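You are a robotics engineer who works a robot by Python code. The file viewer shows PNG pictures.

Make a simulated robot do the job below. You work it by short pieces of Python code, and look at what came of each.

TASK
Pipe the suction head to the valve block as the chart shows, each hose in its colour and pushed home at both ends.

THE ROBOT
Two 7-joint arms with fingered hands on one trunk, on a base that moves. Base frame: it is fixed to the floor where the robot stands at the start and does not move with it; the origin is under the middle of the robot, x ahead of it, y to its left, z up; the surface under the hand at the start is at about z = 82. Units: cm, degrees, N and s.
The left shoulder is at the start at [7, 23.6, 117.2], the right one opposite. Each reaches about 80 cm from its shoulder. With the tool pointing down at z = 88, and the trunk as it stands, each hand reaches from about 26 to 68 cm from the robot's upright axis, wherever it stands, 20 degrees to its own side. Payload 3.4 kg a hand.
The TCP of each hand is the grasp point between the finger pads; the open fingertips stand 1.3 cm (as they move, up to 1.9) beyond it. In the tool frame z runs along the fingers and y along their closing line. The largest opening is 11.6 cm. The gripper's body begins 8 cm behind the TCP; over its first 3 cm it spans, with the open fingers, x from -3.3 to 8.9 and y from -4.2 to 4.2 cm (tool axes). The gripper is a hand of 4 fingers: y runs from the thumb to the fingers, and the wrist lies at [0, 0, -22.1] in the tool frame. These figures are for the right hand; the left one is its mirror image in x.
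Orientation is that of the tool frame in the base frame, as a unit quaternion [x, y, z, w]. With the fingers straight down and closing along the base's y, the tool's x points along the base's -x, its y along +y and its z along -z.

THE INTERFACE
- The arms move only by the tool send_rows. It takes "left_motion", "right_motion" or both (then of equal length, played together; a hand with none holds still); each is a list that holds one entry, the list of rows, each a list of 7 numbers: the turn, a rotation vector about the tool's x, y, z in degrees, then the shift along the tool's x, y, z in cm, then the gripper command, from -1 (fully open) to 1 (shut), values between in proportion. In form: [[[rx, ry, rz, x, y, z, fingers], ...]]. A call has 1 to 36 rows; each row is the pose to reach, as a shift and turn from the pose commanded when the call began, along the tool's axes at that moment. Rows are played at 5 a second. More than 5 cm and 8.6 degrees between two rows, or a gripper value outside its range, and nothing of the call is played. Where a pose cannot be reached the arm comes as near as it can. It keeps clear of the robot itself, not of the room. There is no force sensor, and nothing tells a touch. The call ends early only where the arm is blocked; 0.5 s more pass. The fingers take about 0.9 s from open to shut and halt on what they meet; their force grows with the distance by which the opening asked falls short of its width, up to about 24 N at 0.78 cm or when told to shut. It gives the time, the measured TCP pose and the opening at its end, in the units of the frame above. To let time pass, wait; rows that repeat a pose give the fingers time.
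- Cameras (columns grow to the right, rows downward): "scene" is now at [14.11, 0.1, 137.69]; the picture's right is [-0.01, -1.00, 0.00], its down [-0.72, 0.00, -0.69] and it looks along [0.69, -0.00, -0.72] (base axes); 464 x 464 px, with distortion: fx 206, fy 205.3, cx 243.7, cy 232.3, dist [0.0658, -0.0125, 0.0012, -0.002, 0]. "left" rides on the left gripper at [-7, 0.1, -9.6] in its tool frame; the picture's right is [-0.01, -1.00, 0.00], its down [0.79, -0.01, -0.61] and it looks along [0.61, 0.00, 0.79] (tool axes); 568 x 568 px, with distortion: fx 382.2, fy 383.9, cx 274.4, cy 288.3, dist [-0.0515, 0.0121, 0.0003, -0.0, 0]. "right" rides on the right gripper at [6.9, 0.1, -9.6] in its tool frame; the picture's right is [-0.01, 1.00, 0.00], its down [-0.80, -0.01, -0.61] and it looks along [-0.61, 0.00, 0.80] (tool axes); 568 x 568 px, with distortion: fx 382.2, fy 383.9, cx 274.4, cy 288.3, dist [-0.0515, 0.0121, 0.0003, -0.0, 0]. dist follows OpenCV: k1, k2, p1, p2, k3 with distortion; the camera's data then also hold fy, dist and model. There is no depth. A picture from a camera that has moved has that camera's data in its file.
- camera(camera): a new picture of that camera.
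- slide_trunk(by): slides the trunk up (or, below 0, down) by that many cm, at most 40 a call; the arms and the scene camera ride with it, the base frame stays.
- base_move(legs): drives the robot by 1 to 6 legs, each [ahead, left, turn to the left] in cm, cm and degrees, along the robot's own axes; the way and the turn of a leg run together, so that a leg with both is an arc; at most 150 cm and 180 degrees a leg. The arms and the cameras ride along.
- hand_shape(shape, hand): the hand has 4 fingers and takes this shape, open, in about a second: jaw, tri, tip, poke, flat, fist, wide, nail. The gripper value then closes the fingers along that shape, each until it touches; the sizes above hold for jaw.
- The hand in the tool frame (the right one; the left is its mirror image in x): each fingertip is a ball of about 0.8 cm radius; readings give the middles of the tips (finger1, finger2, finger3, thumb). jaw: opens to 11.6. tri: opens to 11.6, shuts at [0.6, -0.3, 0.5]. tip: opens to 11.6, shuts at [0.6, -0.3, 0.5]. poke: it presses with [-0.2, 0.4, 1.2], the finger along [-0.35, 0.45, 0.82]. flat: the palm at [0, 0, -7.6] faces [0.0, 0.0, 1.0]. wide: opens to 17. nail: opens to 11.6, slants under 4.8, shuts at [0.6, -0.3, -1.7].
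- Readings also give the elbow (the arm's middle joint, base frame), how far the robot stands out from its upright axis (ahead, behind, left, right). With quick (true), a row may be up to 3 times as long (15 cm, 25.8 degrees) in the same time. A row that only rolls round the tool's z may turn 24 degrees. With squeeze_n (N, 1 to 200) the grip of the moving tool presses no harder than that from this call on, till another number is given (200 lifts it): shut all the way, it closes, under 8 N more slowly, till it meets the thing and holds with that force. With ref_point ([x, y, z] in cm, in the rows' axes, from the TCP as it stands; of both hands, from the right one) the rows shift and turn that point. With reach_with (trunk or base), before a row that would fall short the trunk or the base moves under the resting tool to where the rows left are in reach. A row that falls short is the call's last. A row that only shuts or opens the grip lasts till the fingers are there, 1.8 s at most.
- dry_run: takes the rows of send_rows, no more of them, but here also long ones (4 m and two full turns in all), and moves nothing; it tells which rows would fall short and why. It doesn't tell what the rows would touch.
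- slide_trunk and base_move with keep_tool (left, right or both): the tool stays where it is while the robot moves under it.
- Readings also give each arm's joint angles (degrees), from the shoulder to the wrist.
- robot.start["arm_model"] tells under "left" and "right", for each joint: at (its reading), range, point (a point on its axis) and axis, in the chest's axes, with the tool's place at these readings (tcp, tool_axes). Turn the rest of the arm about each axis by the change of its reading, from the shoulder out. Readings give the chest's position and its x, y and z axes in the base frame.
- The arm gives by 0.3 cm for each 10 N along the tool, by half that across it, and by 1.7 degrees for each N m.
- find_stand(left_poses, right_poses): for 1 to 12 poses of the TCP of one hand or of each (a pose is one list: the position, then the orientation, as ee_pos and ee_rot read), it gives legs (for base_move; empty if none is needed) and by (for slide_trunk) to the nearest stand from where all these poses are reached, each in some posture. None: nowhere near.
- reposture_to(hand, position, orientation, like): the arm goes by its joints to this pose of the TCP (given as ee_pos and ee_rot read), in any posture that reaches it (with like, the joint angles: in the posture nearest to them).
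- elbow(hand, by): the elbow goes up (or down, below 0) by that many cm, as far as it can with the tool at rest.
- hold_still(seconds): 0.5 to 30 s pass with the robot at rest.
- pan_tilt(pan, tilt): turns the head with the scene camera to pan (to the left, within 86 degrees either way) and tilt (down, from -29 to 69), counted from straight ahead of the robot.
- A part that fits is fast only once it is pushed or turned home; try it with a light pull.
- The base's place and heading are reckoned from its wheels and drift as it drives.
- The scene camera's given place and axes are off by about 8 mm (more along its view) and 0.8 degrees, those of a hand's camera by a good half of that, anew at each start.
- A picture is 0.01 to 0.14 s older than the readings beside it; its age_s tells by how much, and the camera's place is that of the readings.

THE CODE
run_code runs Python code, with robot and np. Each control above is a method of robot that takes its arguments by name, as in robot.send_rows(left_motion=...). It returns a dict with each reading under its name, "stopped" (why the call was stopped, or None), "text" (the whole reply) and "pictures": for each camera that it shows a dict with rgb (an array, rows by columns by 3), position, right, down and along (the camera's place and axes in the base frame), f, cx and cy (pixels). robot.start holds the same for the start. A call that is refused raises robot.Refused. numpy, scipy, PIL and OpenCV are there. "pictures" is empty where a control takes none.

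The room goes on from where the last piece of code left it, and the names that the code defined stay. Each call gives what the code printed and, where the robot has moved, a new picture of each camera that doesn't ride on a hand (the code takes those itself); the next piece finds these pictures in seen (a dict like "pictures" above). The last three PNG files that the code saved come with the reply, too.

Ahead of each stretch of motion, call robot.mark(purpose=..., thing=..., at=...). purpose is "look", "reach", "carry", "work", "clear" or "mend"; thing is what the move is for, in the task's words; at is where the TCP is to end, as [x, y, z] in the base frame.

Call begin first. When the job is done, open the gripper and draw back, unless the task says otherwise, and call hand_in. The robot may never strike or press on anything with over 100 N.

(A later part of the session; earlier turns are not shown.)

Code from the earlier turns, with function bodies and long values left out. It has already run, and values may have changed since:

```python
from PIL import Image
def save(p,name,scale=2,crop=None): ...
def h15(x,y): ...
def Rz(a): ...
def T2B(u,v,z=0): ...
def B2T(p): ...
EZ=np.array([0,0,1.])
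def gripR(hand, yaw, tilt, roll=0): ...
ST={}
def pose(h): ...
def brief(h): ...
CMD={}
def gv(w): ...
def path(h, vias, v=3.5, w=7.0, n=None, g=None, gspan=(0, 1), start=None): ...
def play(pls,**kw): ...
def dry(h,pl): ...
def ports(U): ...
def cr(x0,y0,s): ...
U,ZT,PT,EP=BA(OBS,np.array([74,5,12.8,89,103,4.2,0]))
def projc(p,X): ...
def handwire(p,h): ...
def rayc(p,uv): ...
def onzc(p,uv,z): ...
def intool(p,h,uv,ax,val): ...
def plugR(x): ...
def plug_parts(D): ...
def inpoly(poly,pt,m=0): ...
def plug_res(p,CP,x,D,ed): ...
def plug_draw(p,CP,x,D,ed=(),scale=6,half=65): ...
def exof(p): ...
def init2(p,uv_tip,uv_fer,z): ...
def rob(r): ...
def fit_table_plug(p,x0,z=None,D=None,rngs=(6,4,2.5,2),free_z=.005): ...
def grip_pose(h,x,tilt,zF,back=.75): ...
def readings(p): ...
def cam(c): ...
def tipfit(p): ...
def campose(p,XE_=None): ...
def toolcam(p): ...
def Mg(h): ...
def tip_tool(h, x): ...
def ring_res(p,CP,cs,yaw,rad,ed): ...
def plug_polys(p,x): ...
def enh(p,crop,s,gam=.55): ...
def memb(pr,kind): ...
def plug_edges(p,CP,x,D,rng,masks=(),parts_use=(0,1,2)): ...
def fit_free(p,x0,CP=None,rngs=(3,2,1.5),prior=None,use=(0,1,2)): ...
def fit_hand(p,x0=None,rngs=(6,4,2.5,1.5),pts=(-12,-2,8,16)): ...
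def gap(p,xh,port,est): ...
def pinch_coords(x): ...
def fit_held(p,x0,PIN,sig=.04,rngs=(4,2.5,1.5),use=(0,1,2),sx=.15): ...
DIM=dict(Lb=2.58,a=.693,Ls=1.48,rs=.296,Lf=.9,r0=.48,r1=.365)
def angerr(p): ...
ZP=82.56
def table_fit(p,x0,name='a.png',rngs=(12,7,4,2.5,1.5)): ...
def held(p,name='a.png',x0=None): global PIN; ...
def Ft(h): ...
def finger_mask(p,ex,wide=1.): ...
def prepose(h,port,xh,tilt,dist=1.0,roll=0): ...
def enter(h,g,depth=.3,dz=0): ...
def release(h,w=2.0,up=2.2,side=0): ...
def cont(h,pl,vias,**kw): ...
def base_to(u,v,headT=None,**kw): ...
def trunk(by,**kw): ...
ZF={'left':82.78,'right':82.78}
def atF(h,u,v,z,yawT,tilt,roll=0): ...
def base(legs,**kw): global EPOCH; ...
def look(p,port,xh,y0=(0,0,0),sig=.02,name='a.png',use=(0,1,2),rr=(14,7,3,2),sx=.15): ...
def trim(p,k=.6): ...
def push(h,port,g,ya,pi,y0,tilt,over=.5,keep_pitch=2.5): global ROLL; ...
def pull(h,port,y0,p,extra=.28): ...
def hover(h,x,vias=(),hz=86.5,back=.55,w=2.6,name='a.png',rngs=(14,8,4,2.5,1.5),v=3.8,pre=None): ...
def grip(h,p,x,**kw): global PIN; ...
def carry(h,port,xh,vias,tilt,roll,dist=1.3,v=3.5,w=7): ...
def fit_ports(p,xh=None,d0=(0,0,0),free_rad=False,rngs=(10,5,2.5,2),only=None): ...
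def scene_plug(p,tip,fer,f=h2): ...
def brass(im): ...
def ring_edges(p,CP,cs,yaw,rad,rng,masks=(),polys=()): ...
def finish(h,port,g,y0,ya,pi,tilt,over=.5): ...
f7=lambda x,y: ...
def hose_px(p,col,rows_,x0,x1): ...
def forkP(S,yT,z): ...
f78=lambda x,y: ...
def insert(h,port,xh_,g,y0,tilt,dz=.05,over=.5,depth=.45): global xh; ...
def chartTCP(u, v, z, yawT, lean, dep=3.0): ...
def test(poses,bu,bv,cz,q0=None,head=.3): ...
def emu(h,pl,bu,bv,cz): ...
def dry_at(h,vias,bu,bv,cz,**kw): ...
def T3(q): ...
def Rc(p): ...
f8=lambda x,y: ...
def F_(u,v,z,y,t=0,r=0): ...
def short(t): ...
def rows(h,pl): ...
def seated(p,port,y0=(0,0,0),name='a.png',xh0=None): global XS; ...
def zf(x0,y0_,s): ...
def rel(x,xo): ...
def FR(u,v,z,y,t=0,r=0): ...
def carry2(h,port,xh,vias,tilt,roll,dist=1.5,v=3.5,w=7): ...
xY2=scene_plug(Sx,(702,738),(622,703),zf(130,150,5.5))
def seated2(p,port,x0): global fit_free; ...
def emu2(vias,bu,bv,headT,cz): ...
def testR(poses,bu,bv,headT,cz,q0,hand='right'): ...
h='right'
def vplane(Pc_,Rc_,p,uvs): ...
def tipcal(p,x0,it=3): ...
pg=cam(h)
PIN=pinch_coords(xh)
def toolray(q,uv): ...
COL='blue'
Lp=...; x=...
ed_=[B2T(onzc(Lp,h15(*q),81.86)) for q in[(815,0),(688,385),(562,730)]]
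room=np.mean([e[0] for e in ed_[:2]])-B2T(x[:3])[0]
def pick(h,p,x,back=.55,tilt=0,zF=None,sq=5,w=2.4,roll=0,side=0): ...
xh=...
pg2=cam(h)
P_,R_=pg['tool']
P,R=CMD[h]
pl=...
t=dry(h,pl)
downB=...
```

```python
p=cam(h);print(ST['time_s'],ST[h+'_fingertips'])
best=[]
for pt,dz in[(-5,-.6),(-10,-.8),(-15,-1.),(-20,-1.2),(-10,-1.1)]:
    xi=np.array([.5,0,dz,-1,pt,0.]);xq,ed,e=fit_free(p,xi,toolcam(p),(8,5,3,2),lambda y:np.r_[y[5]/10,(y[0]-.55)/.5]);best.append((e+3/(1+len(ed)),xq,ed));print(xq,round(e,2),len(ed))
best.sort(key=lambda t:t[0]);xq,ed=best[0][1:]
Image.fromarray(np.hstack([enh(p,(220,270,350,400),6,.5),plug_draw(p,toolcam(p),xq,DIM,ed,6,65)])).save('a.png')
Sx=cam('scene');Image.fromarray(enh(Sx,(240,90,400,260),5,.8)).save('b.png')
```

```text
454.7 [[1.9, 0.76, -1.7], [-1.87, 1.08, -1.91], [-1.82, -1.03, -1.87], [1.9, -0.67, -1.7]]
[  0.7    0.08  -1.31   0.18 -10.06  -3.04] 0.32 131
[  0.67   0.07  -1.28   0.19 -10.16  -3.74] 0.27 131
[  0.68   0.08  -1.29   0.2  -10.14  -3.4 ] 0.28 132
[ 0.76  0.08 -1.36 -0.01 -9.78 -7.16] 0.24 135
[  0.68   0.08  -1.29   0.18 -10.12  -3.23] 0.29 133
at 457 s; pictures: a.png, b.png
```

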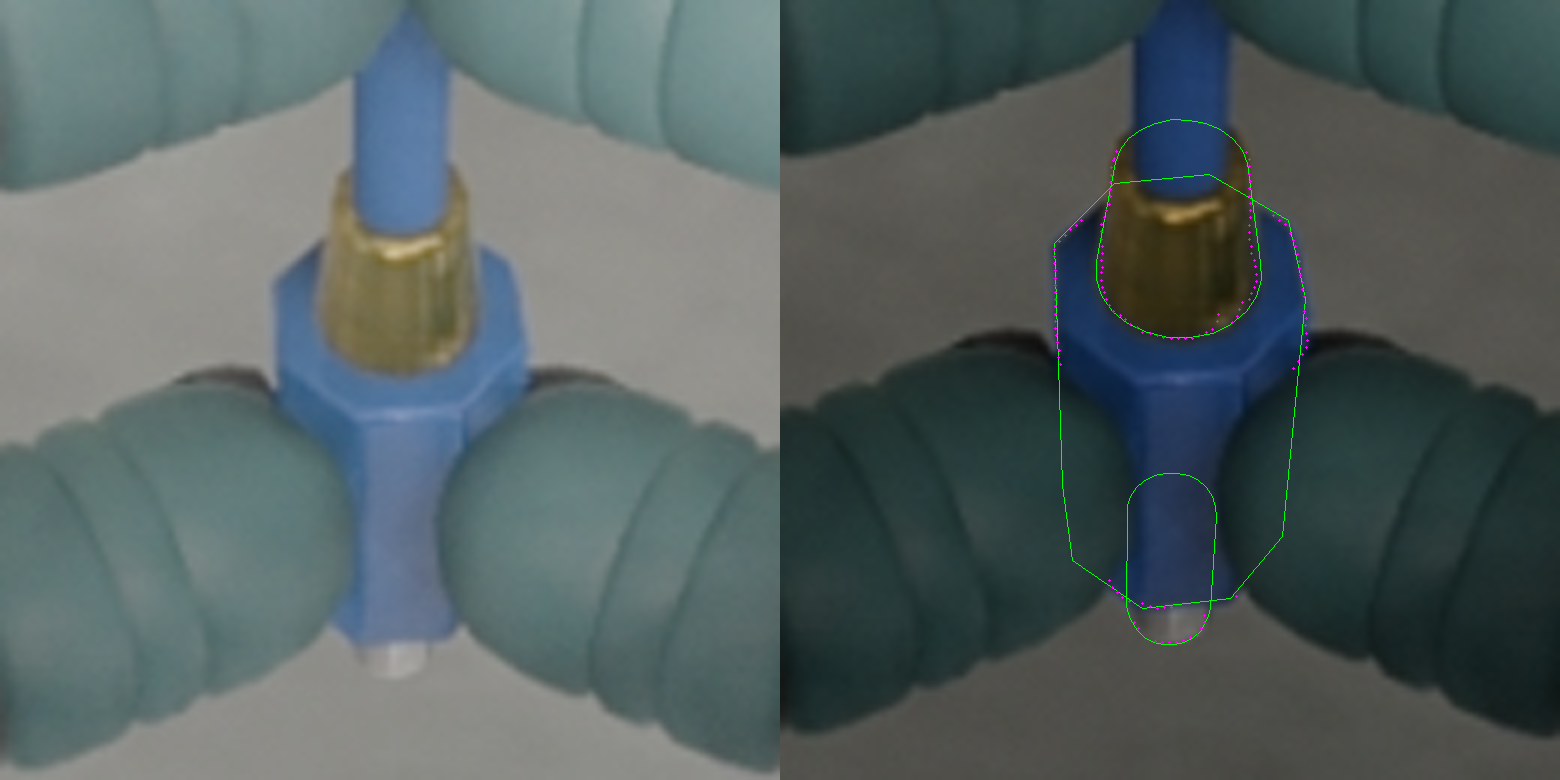

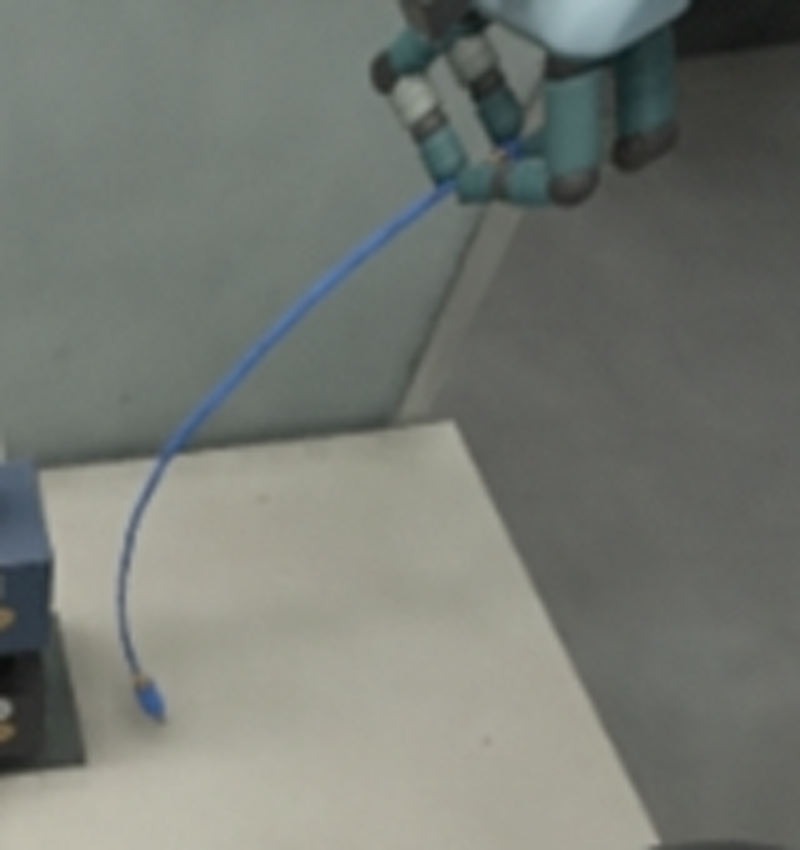

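```python
layB=[FR(77,-60.5,117.5,-95,3),FR(66,-62,114,-126,4),FR(55,-64.5,104,-143,4),FR(47,-65.5,91,-148,4),FR(43.5,-65.5,83.9,-150,4)]
robot.mark(purpose='mend',thing='blue hose for valve 9, laid down for a new grip',at=layB[-1][0].tolist())
P,R=CMD[h];trunk(9,keep_tool='right');brief(h);print(B2T(pose(h)[0]-P));CMD[h]=(P,R)
pl=path(h,layB,v=2.8,w=5);t=dry(h,pl);print(len(pl),t[:250])
if t.startswith('every'):
    play({h:pl});brief(h);print([t[1] for t in ST[h+'_fingertips']]);p=cam(h);save(p,'a.png',1.3);Sx=cam('scene');save(Sx,'c.png',2)
```

```text
resync right
right T [ 82.98 -54.35 116.18] q [ 66.  83. -66. 103.  84. -91.  12.] w 0.1 elbowT [ 57. -70. 138.] chest [33.29, -18.99, 139.45] base [32.84, -18.73, 32.0] t 459.5
[ 0.27  0.02 -0.  ]
29 every row is in reach
right fingertips at the last pose, as now bent (base frame): [[60.6, -52.0, 83.6], [58.1, -54.8, 84.1], [56.6, -53.2, 84.1], [59.6, -50.9, 83.6]]
right T [ 45.3  -64.57  82.18] q [  20.   83. -114.  106.    1.  -23.  171.] w 0.05 elbowT [ 52. -71. 133.] chest [33.07, -19.13, 139.18] base [32.84, -18.73, 32.0] t 465.9
[0.76, 0.94, -0.86, -0.67]
at 466 s; pictures: scene, a.png, c.png
```

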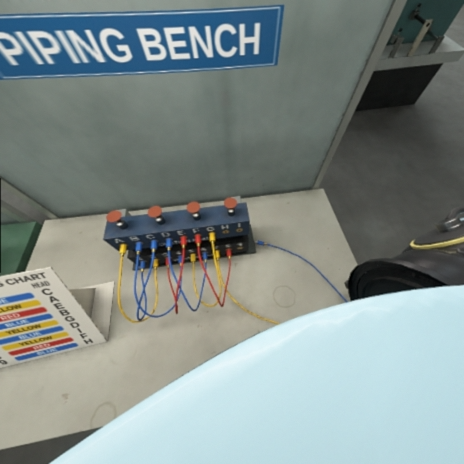

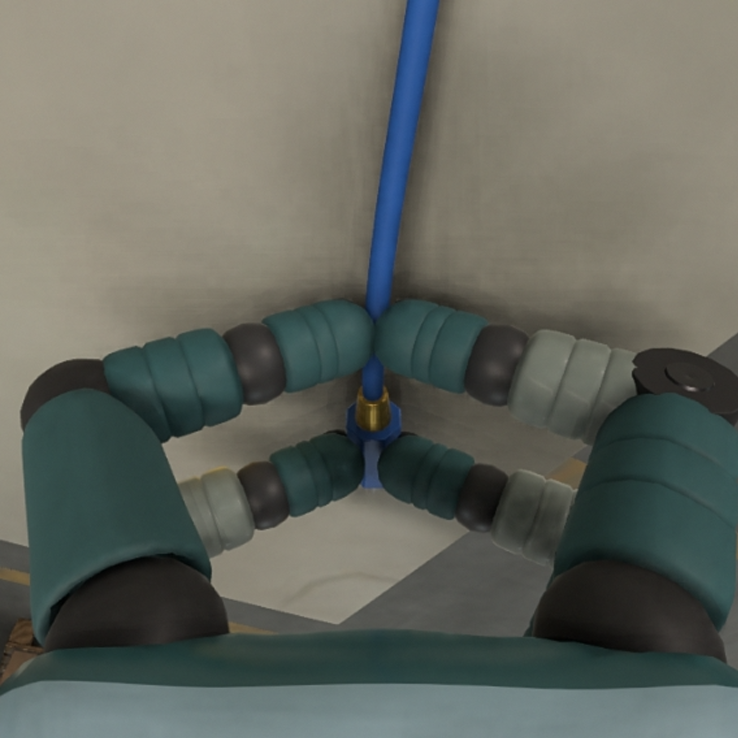

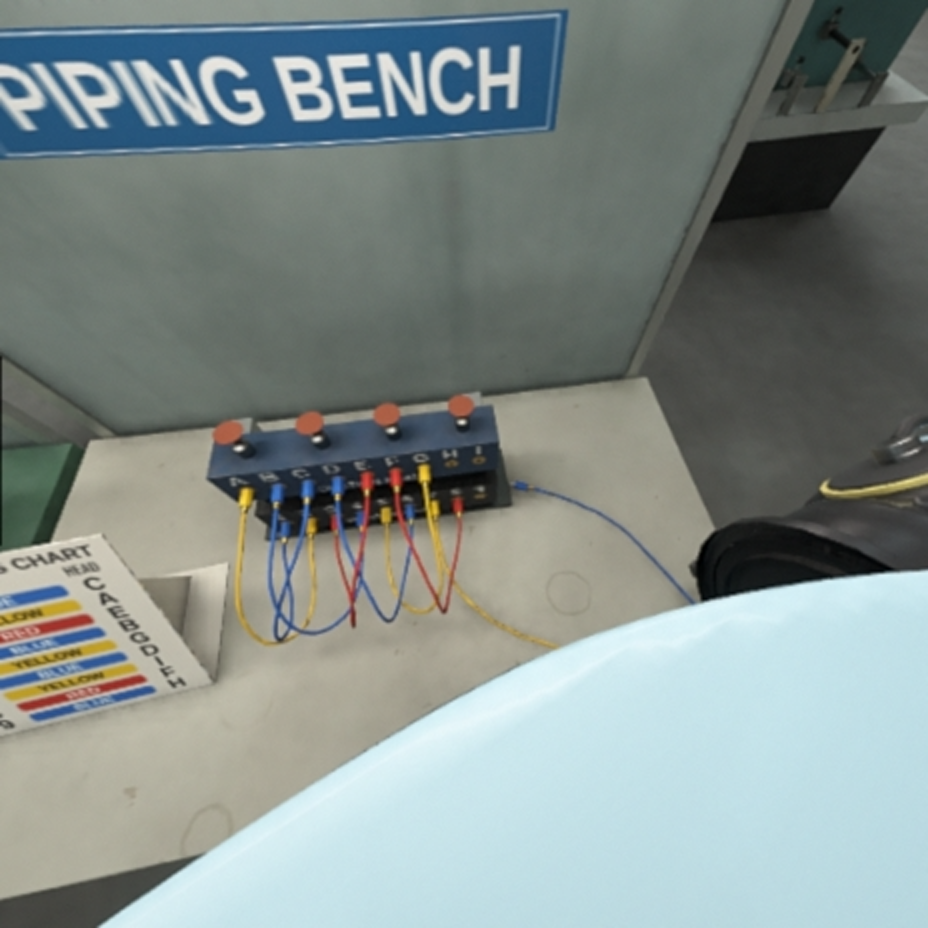

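```python
Image.fromarray(enh(Sx,(225,205,305,275),12,.7)).save('a.png')
for n,q in dict(plateFR=T2B(72.4,-35.3,83.05),plateBR=T2B(85,-35.3,83.05),p9=ports(U)['9']).items(): print(n,(projc(Sx,q)[0]-[225,205]+.5)*12-.5)
```

```text
plateFR [369.77 569.92]
plateBR [303.37 244.45]
p9 [188.42 526.49]
at 466 s; pictures: a.png
```

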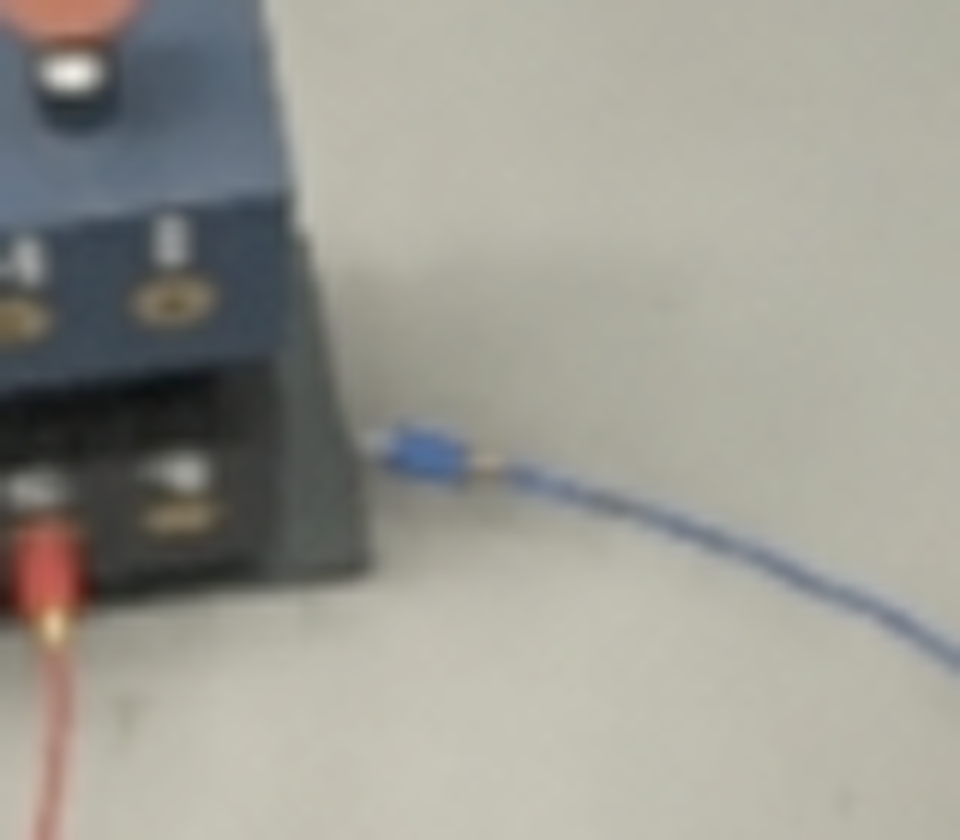

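```python
x=scene_plug(Sx,(362,438),(503,468),zf(225,205,12));x[:3]+=T2B(-.3,-.15,0)
P,R=CMD[h];robot.mark(purpose='clear',thing='blue plug on the table',at=(P+EZ*2.5).tolist())
play({h:[(P-EZ*.25,R,gv(.8)),(P-EZ*.25,R,gv(1.8)),(P+EZ*.5,R,gv(2.2)),(P+EZ*2.2,R,gv(2.3))]})
pe=cam(h)
robot.mark(purpose='reach',thing='blue hose for valve 9',at=grip_pose(h,x,0,ZF[h],.55)[0].tolist())
Ph,Rh=grip_pose(h,x,0,86.5,back=.55)
pl=path(h,[FR(53,-63,91,-100),FR(66,-55,94,-25),FR(74,-44,91,40),(Ph,Rh)],v=4,w=8,g=gv(2.5),gspan=(0,.5));t=dry(h,pl);print(len(pl),t[:250])
if t.startswith('every'):
    play({h:pl});brief(h);Lp=cam(h);print(trim(Lp,.5));x=table_fit(Lp,x,'a.png',(22,14,8,4,2.5,1.5));save(pe,'b.png',1.)
```

```text
scene plug [ 76.41 -38.45  82.56] yawT 67 len 4.8
30 every row is in reach
right fingertips at the last pose, as now bent (base frame): [[80.4, -24.3, 86.5], [81.0, -20.6, 86.6], [84.9, -21.2, 86.5], [84.1, -25.0, 86.5]]
right T [ 75.19 -40.95  84.84] q [ 39.  52. -81.  85.  59. -57. -99.] w 2.4 elbowT [ 60. -61. 125.] chest [33.11, -18.99, 139.25] base [32.84, -18.73, 32.0] t 474.5
[ 0.04 -0.    0.04]
plug T [ 75.69 -37.94  82.56] yawT 66.6 pitch 0.2 roll 1.4 res 0.16 199
at 474 s; pictures: scene, a.png, b.png
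```

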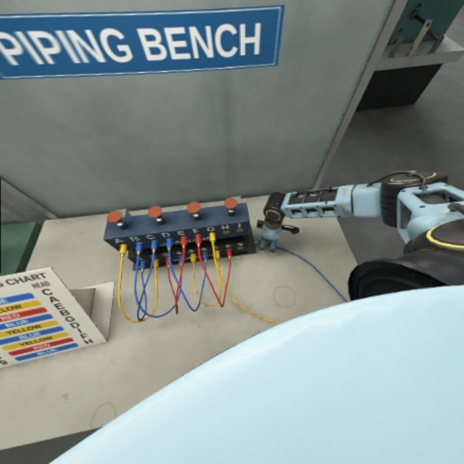

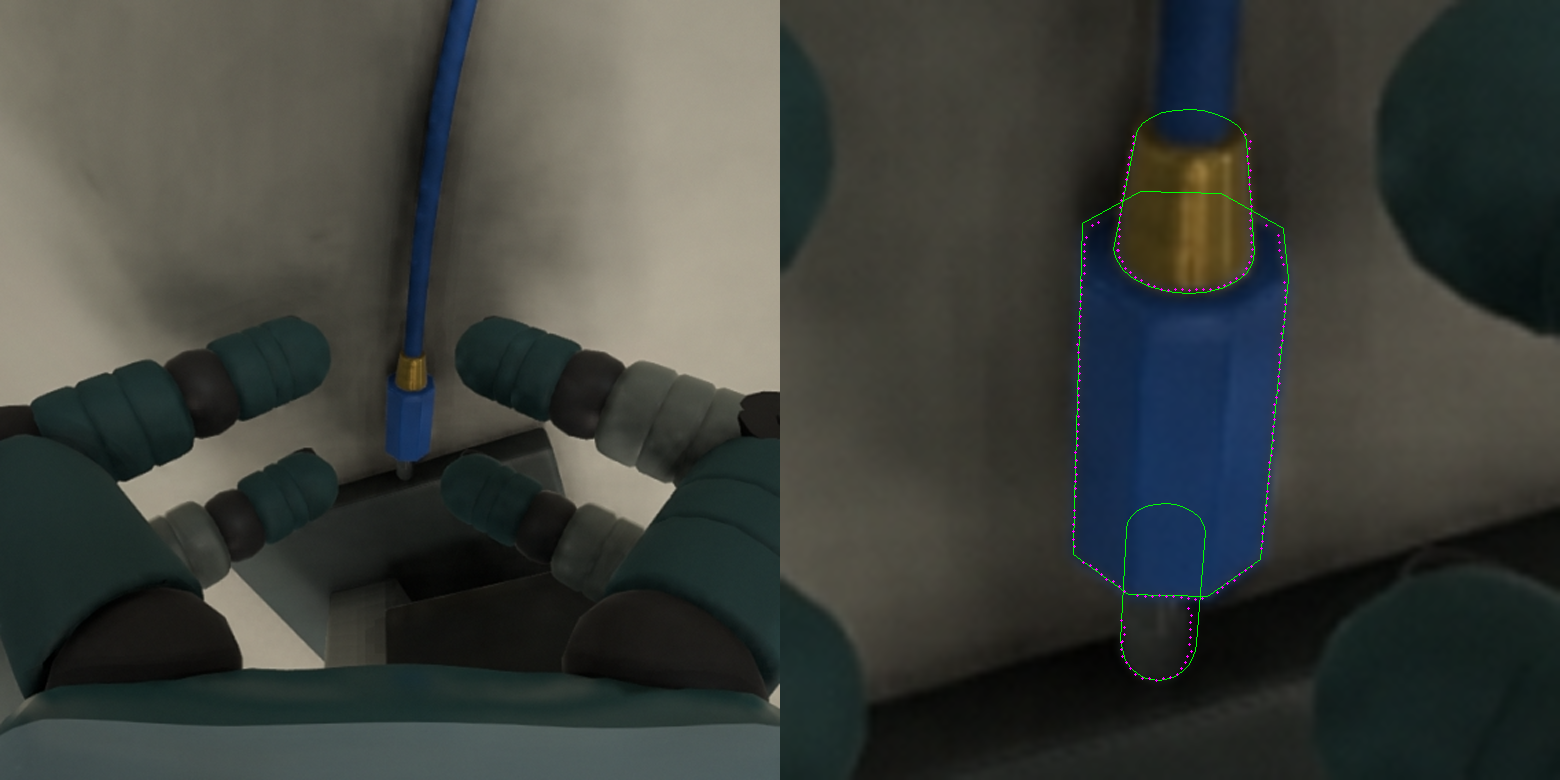

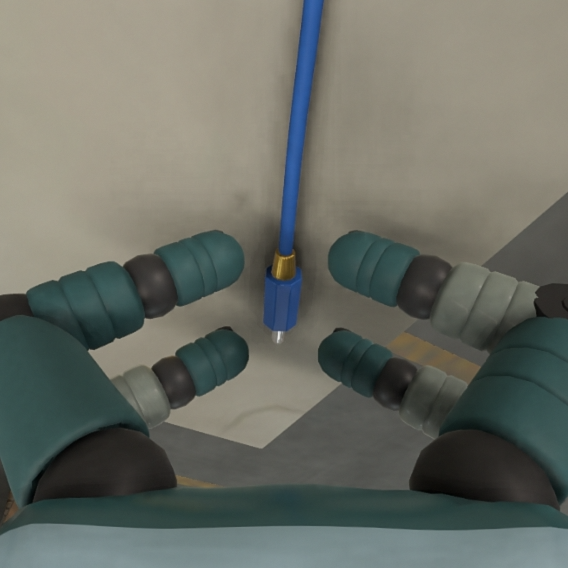

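```python
xh=grip(h,Lp,x,zF=82.75,w=2.2)
robot.mark(purpose='carry',thing='blue plug to valve 9',at=prepose(h,'9',xh,3.5,1.5,4)[0].tolist())
P,R=CMD[h];CMDs=CMD[h]
xh,g,y0,est,ya,pi=carry2(h,'9',xh,[(P+EZ*1.6+T2B(-.15,-.35,0),R),FR(73,-40,90,62),FR(67.5,-38,97,42),FR(64.5,-32,96,14,2,3)],3.5,4,dist=1.7,v=3,w=6)
Sx=cam('scene');save(Sx,'c.png',2)
```

```text
grip lag [0.16 0.05 0.13] tips [0.97, 1.42, -1.43, -0.81] free [ 0.45 -0.04 -0.22 -1.07  0.82  1.1 ] held [ 0.65 -0.03 -0.38 -1.14  1.99  1.01] 208 0.23
right T [ 65.54 -29.37  87.3 ] q [ 30.  44. -77. 104.  38. -67.  -8.] w 0.28 elbowT [ 58. -58. 121.] chest [33.08, -18.94, 139.24] base [32.84, -18.73, 32.0] t 480.8
[0.88, 1.35, -1.32, -0.71]
plug [ 0.66 -0.03 -0.36 -1.74  3.07  0.08] 0.33 168 pin [-0.64  0.01  0.4 ] | port [ 72.14 -29.25  88.82] 0.05 53 | GAP [ 1.68  0.21 -0.18] yaw -0.7 pitch 6.4 lag [ 0.03 -0.07  0.13]
at 481 s; pictures: scene, b.png, a.png, c.png
```

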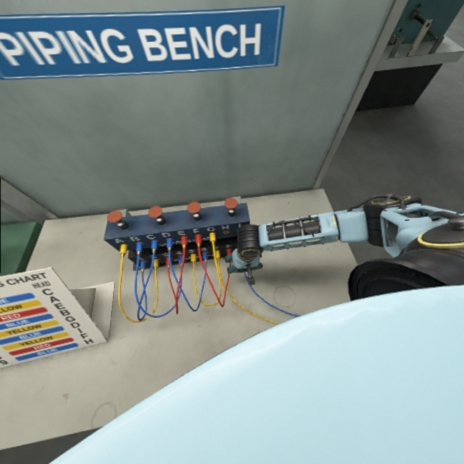

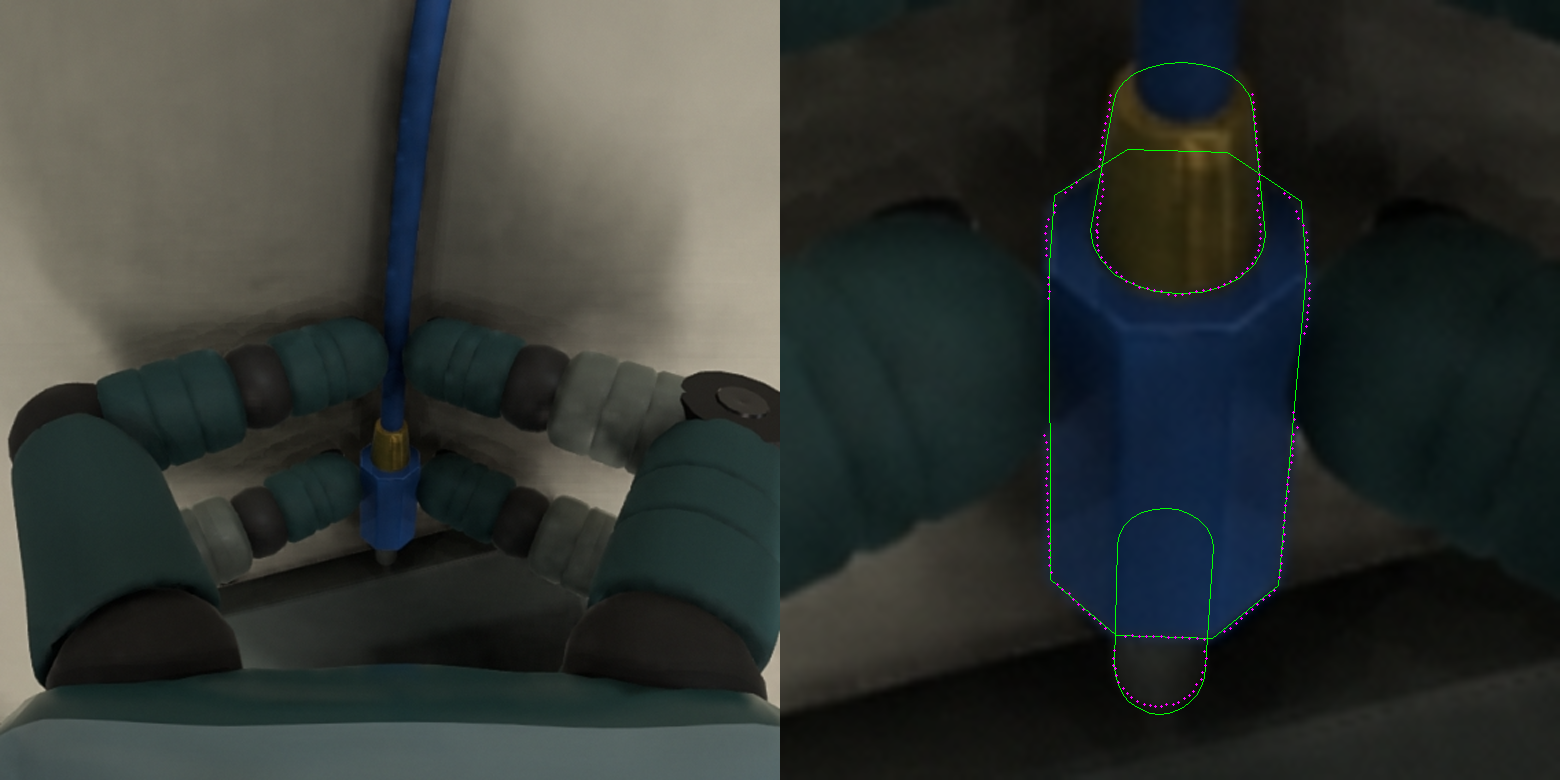

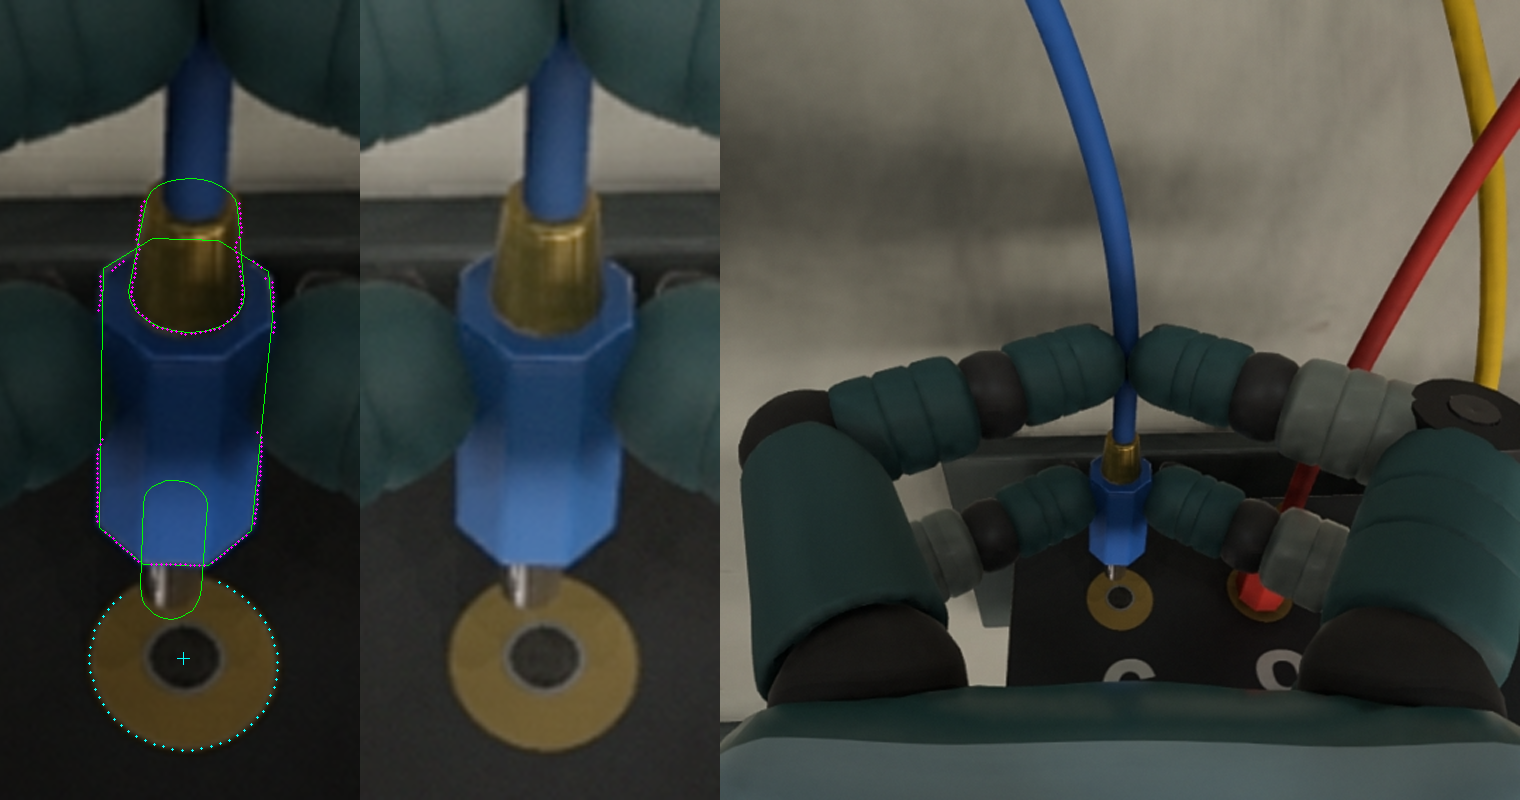

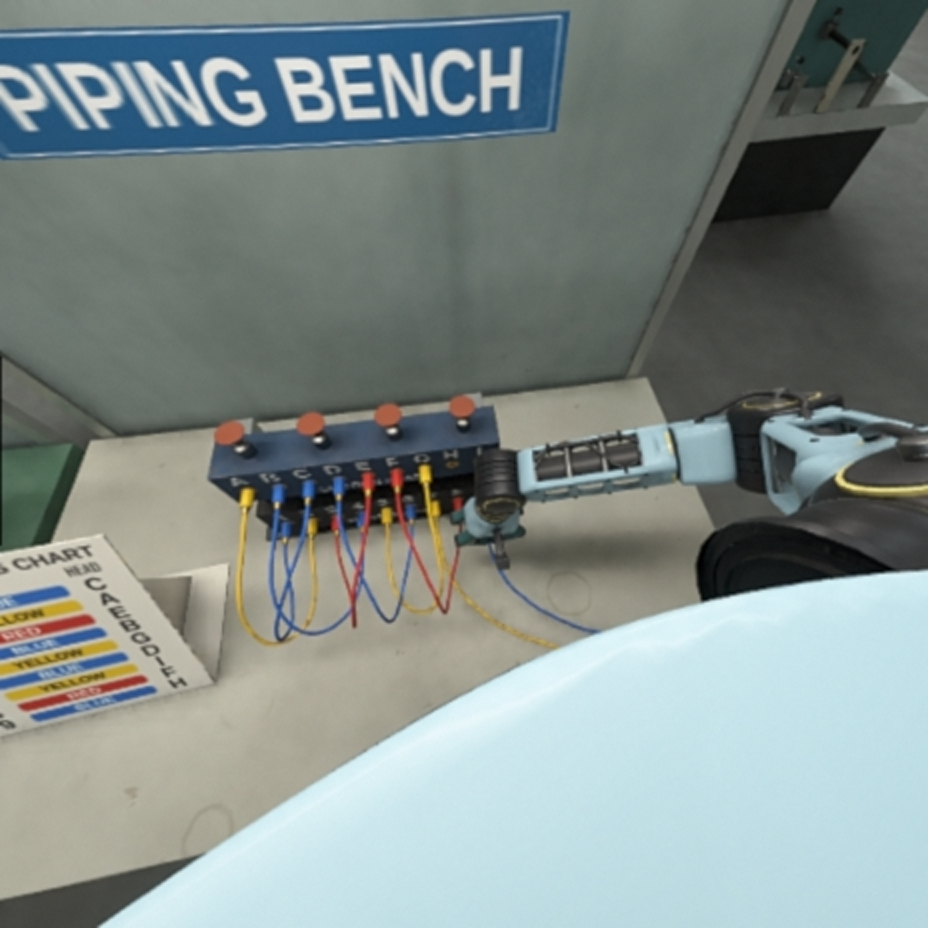

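```python
import inspect
print(h,COL,g,y0)
p=cam('right'); save(p,'r.png',1.5)
p=cam('scene'); save(p,'s.png',2)
```

```text
right blue [ 1.59  0.58 -0.18] [-0.04  0.16 -0.02]
at 481 s; pictures: r.png, s.png
```

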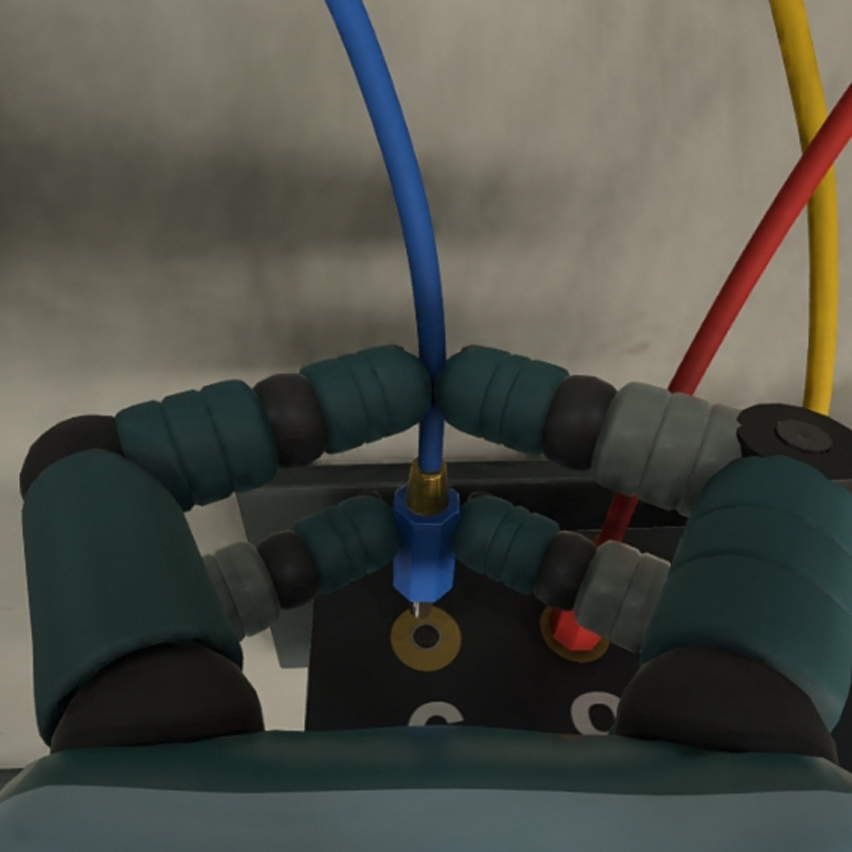

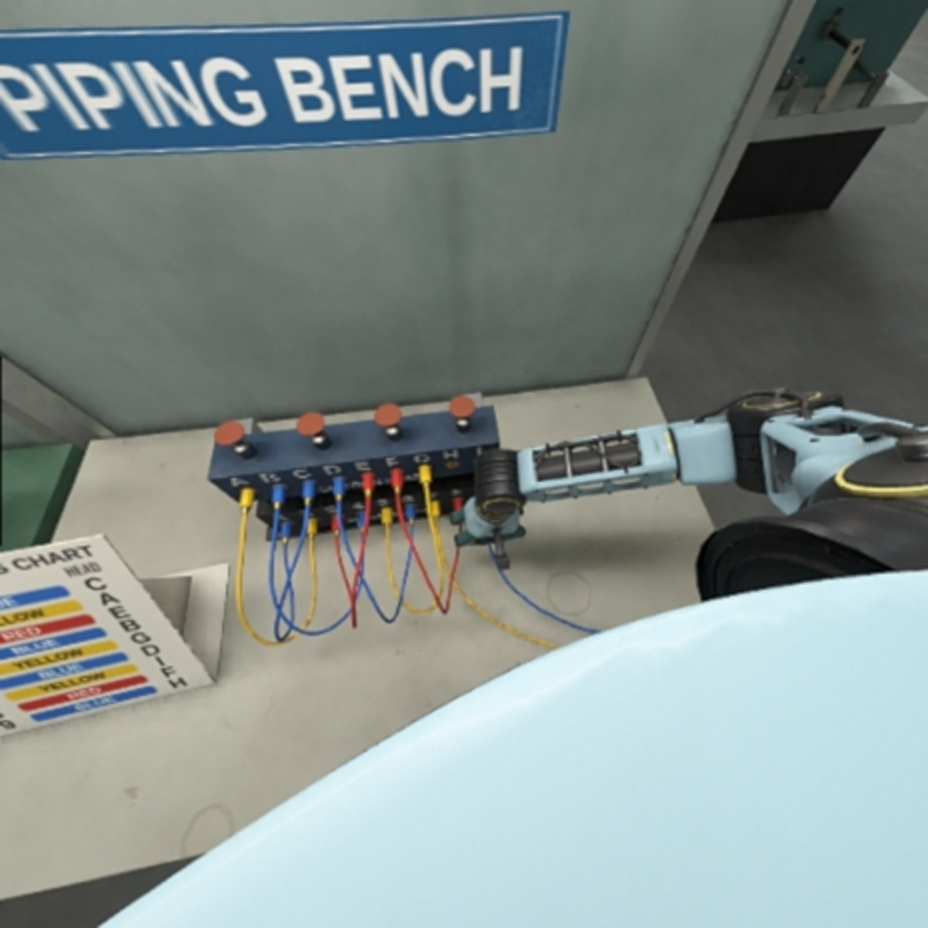

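```python
ok,g,y0,ya,pi=insert(h,'9',xh,g,y0,8,dz=0,over=.6,depth=.5)
print(ok)
```

```text
plug [ 0.62 -0.05 -0.35 -2.83  4.25  1.19] 0.37 168 pin [-0.59  0.02  0.39] | port [ 72.3  -29.27  88.76] 0.05 41 | GAP [-0.17 -0.01 -0.08] yaw -1.9 pitch 7.5 lag [-0.21  0.07 -0.03]
DEPTH 1.12 side -0.01 32 plug [ 0.52 -0.08 -0.38 -1.73 -3.33  0.41] 144 yaw -0.5 pitch 4.5 lag [-0.84  0.11  0.03]
DEPTH 1.12 side -0.01 33 plug [ 0.62 -0.09 -0.39 -1.75 -3.58  0.06] 145 yaw -0.6 pitch 4.2 lag [ 0.04  0.05 -0.02]
DONE 9
True
at 485 s; pictures: scene, a.png, b.png, c.png
```

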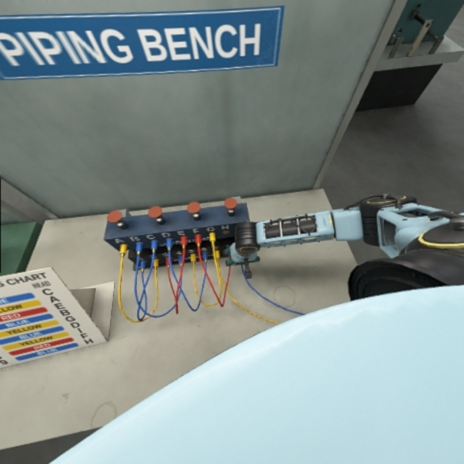

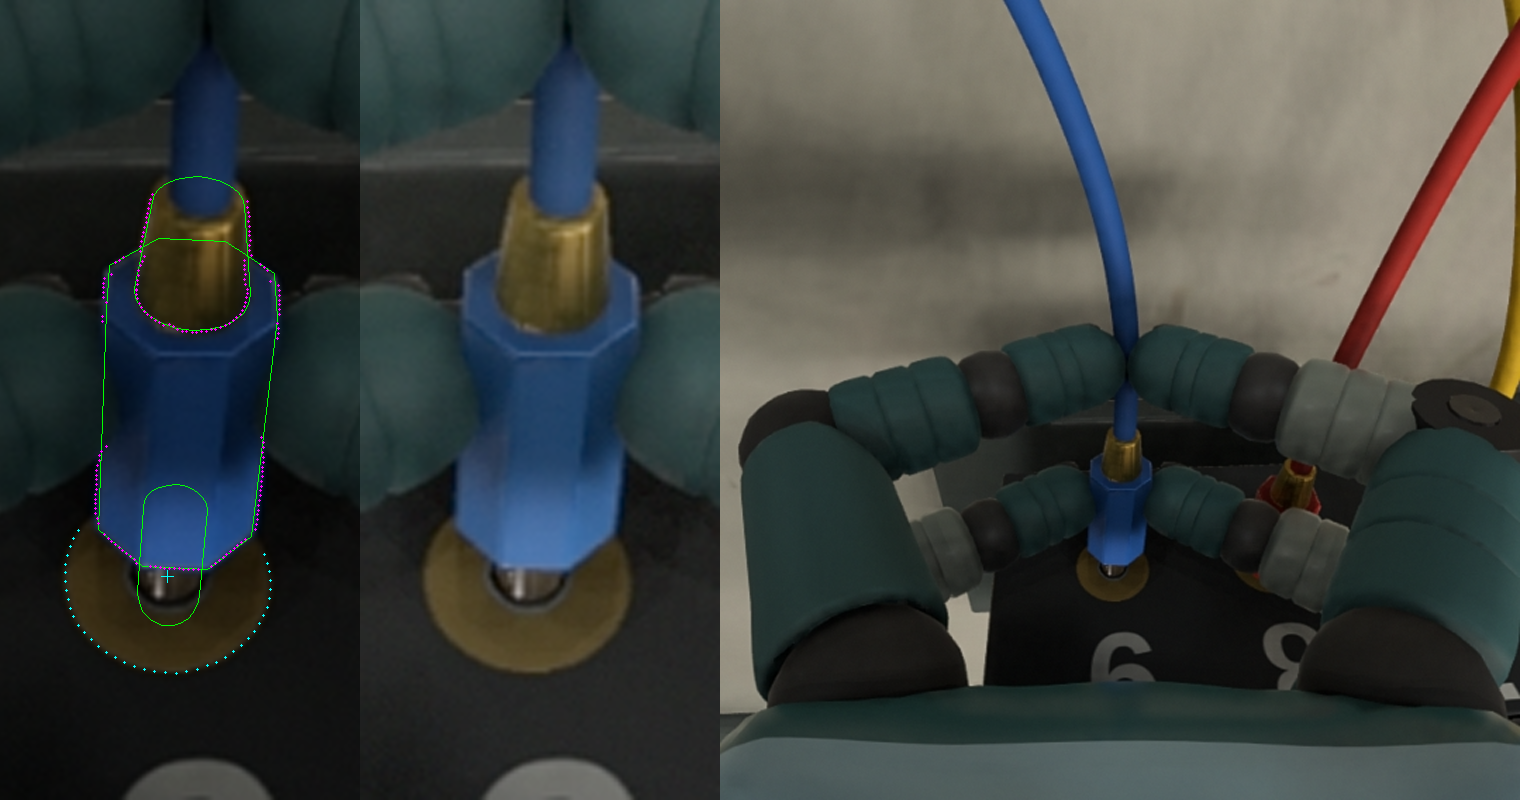

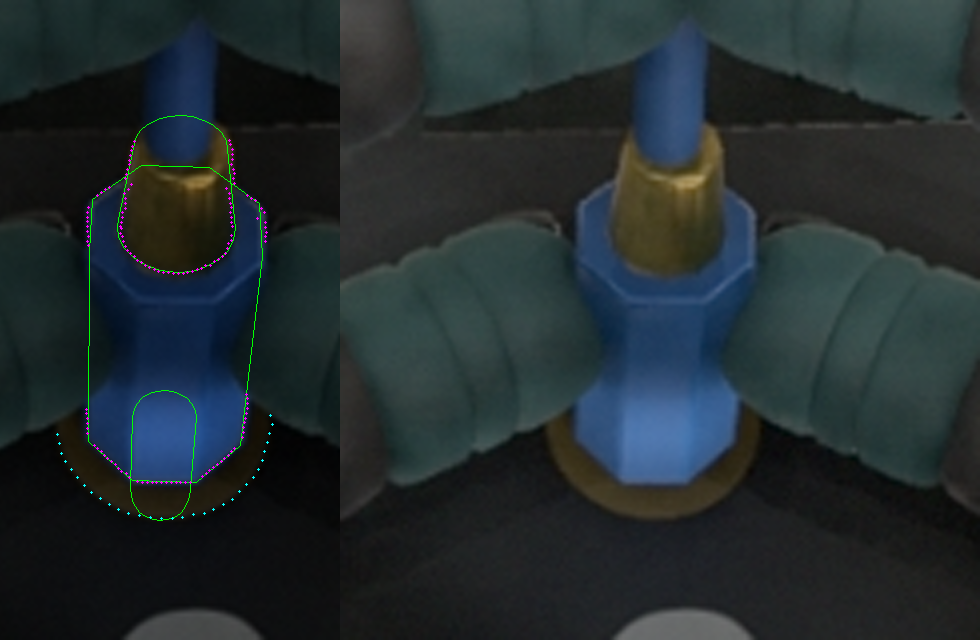

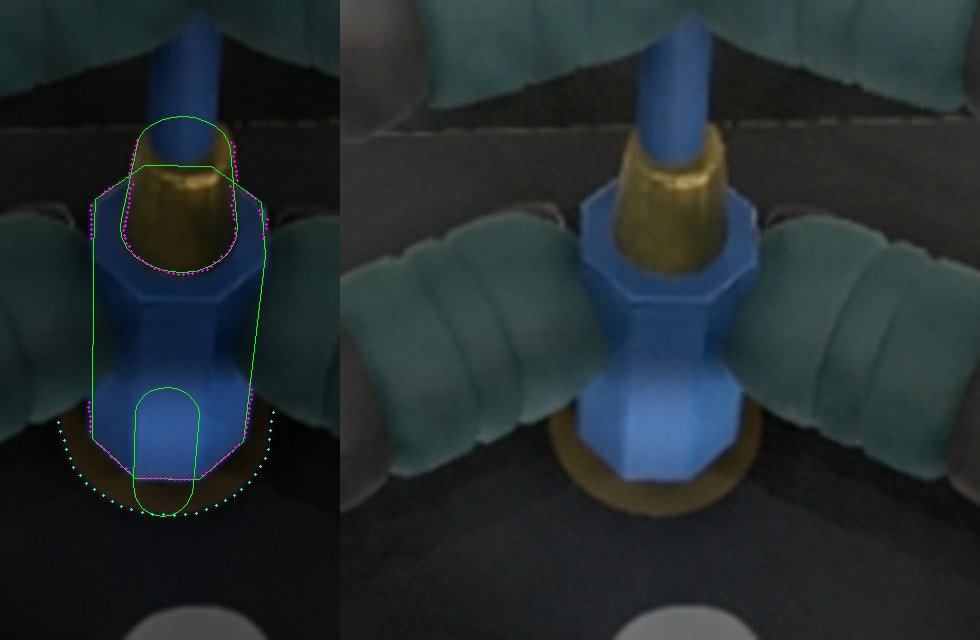

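```python
h='right'
print(B2T(CMD[h][0]))
pl=cont(h,release(h,side=-.25),[FR(67.5,-31,93,-2,5,2),FR(64.5,-36.5,96.5,-20,2,0),FR(61,-43,101,-55,0,0)],v=3.5,w=7,g=gv(2.6))
t=dry(h,pl);print(short(t),len(pl))
if t.startswith('every'):
    robot.mark(purpose='clear',thing='blue hose at valve 9',at=pl[-1][0].tolist())
    play({h:pl});brief(h)
    p=cam('right');save(p,'r.png',1.5)
    Sx=cam('scene');save(Sx,'s.png',2)
```

```text
[ 68.49 -29.16  87.06]
ok 15
right T [ 60.11 -41.53  99.29] q [ 18.  78. -62. 139.  48. -74.  48.] w 2.51 elbowT [ 54. -70. 132.] chest [33.07, -18.99, 139.34] base [32.84, -18.73, 32.0] t 488.6
at 489 s; pictures: scene, r.png, s.png
```

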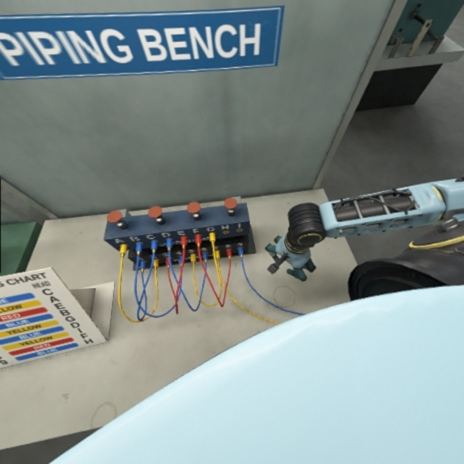

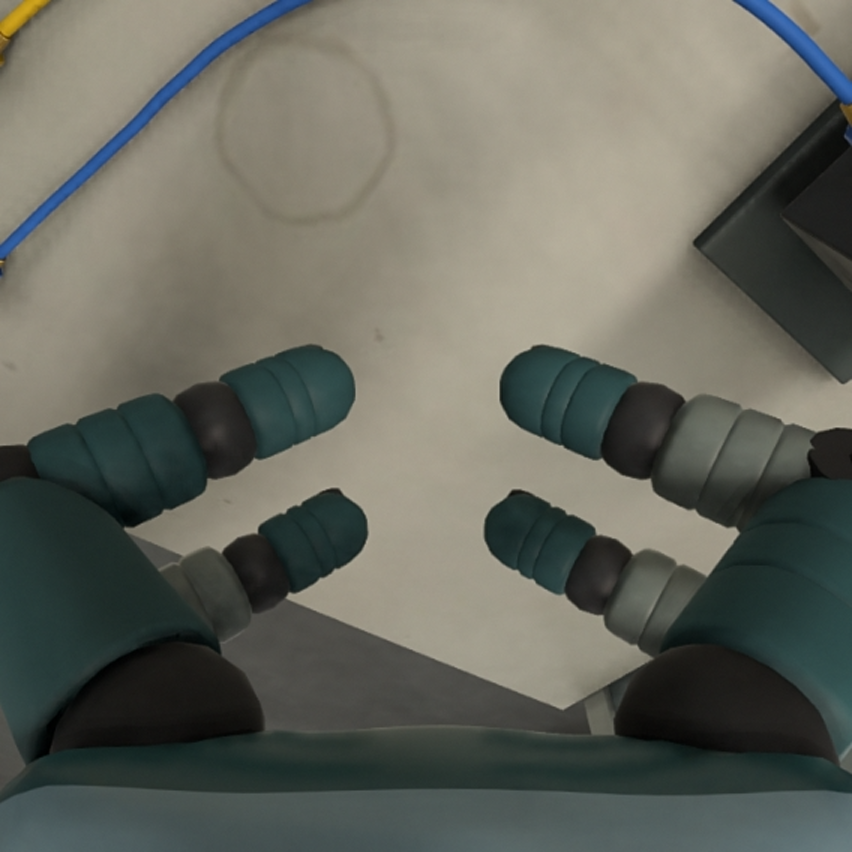

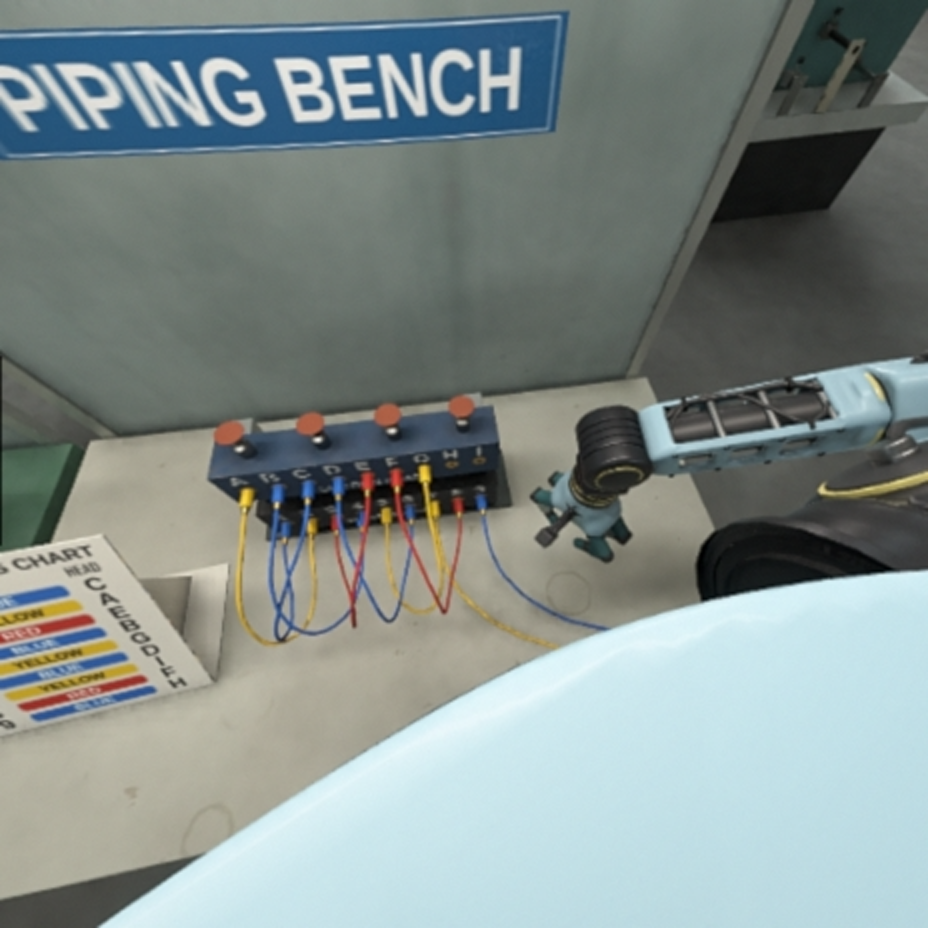

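```python
print(ZP)
for nm,px in dict(bfer=(2,262),b1=(60,195),b2=(160,100),b3=(300,0),yfer=(3,45),y1=(35,5)).items():
    print(nm,B2T(onzc(p,h15(*px),82.3)))
print(B2T(xY2[:3]),xY2[3]-U[2])
```

```text
82.56
bfer [ 44.33 -55.81  82.3 ]
b1 [ 45.95 -50.8   82.3 ]
b2 [ 48.48 -44.37  82.3 ]
b3 [ 51.75 -37.95  82.3 ]
yfer [ 42.33 -46.06  82.3 ]
y1 [ 43.11 -43.94  82.3 ]
[ 41.86 -47.65  82.56] -115.18683872973791
at 489 s; pictures: none, as the robot has not moved
```

```python
xB=np.r_[T2B(43.6,-58,82.56),-108+U[2],0,0]
xh0=np.array([.62,-.05,-.38,0,0,0])
def trial(x,port,vv,st):
    Ph,Rh=grip_pose(h,x,0,86.5,back=.55);Pg,Rg_=grip_pose(h,x,0,82.7,back=.55)
    Pp,Rg=prepose(h,port,xh0,2,1.5,4)
    vs=[(Ph,Rh),(Pg,Rg_)]+vv+[(Pp+T2B(-1,0,3),Rg),(Pp,Rg),(Pp+T2B(3.3,0,0),Rg)]
    e=emu2(vs,*st);pl=path(h,e,v=4.5,w=8);return short(dry(h,pl)),len(pl)
vH=[FR(43,-55,86,-108),FR(42,-44,93,-100),FR(48,-31,102,-68),FR(59,-25.5,107,-26)]
vI=[FR(41.8,-46,86,-112),FR(42,-39,93,-105),FR(49,-33,102,-70),FR(59,-30,107,-26)]
for st in [(17,-10,-5,139.3),(20,-14,-5,139.3),(20,-18,0,139.3),(22,-22,5,139.3)]:
    print(st,trial(xB,'H',vH,st),trial(xY2,'I',vI,st))
```

```text
(17, -10, -5, 139.3) ('ok', 27) ('ok', 26)
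(20, -14, -5, 139.3) ('ok', 26) ('ok', 26)
(20, -18, 0, 139.3) ('ok', 27) ('ok', 27)
(22, -22, 5, 139.3) ('ok', 27) ('ok', 28)
at 489 s; pictures: scene
```

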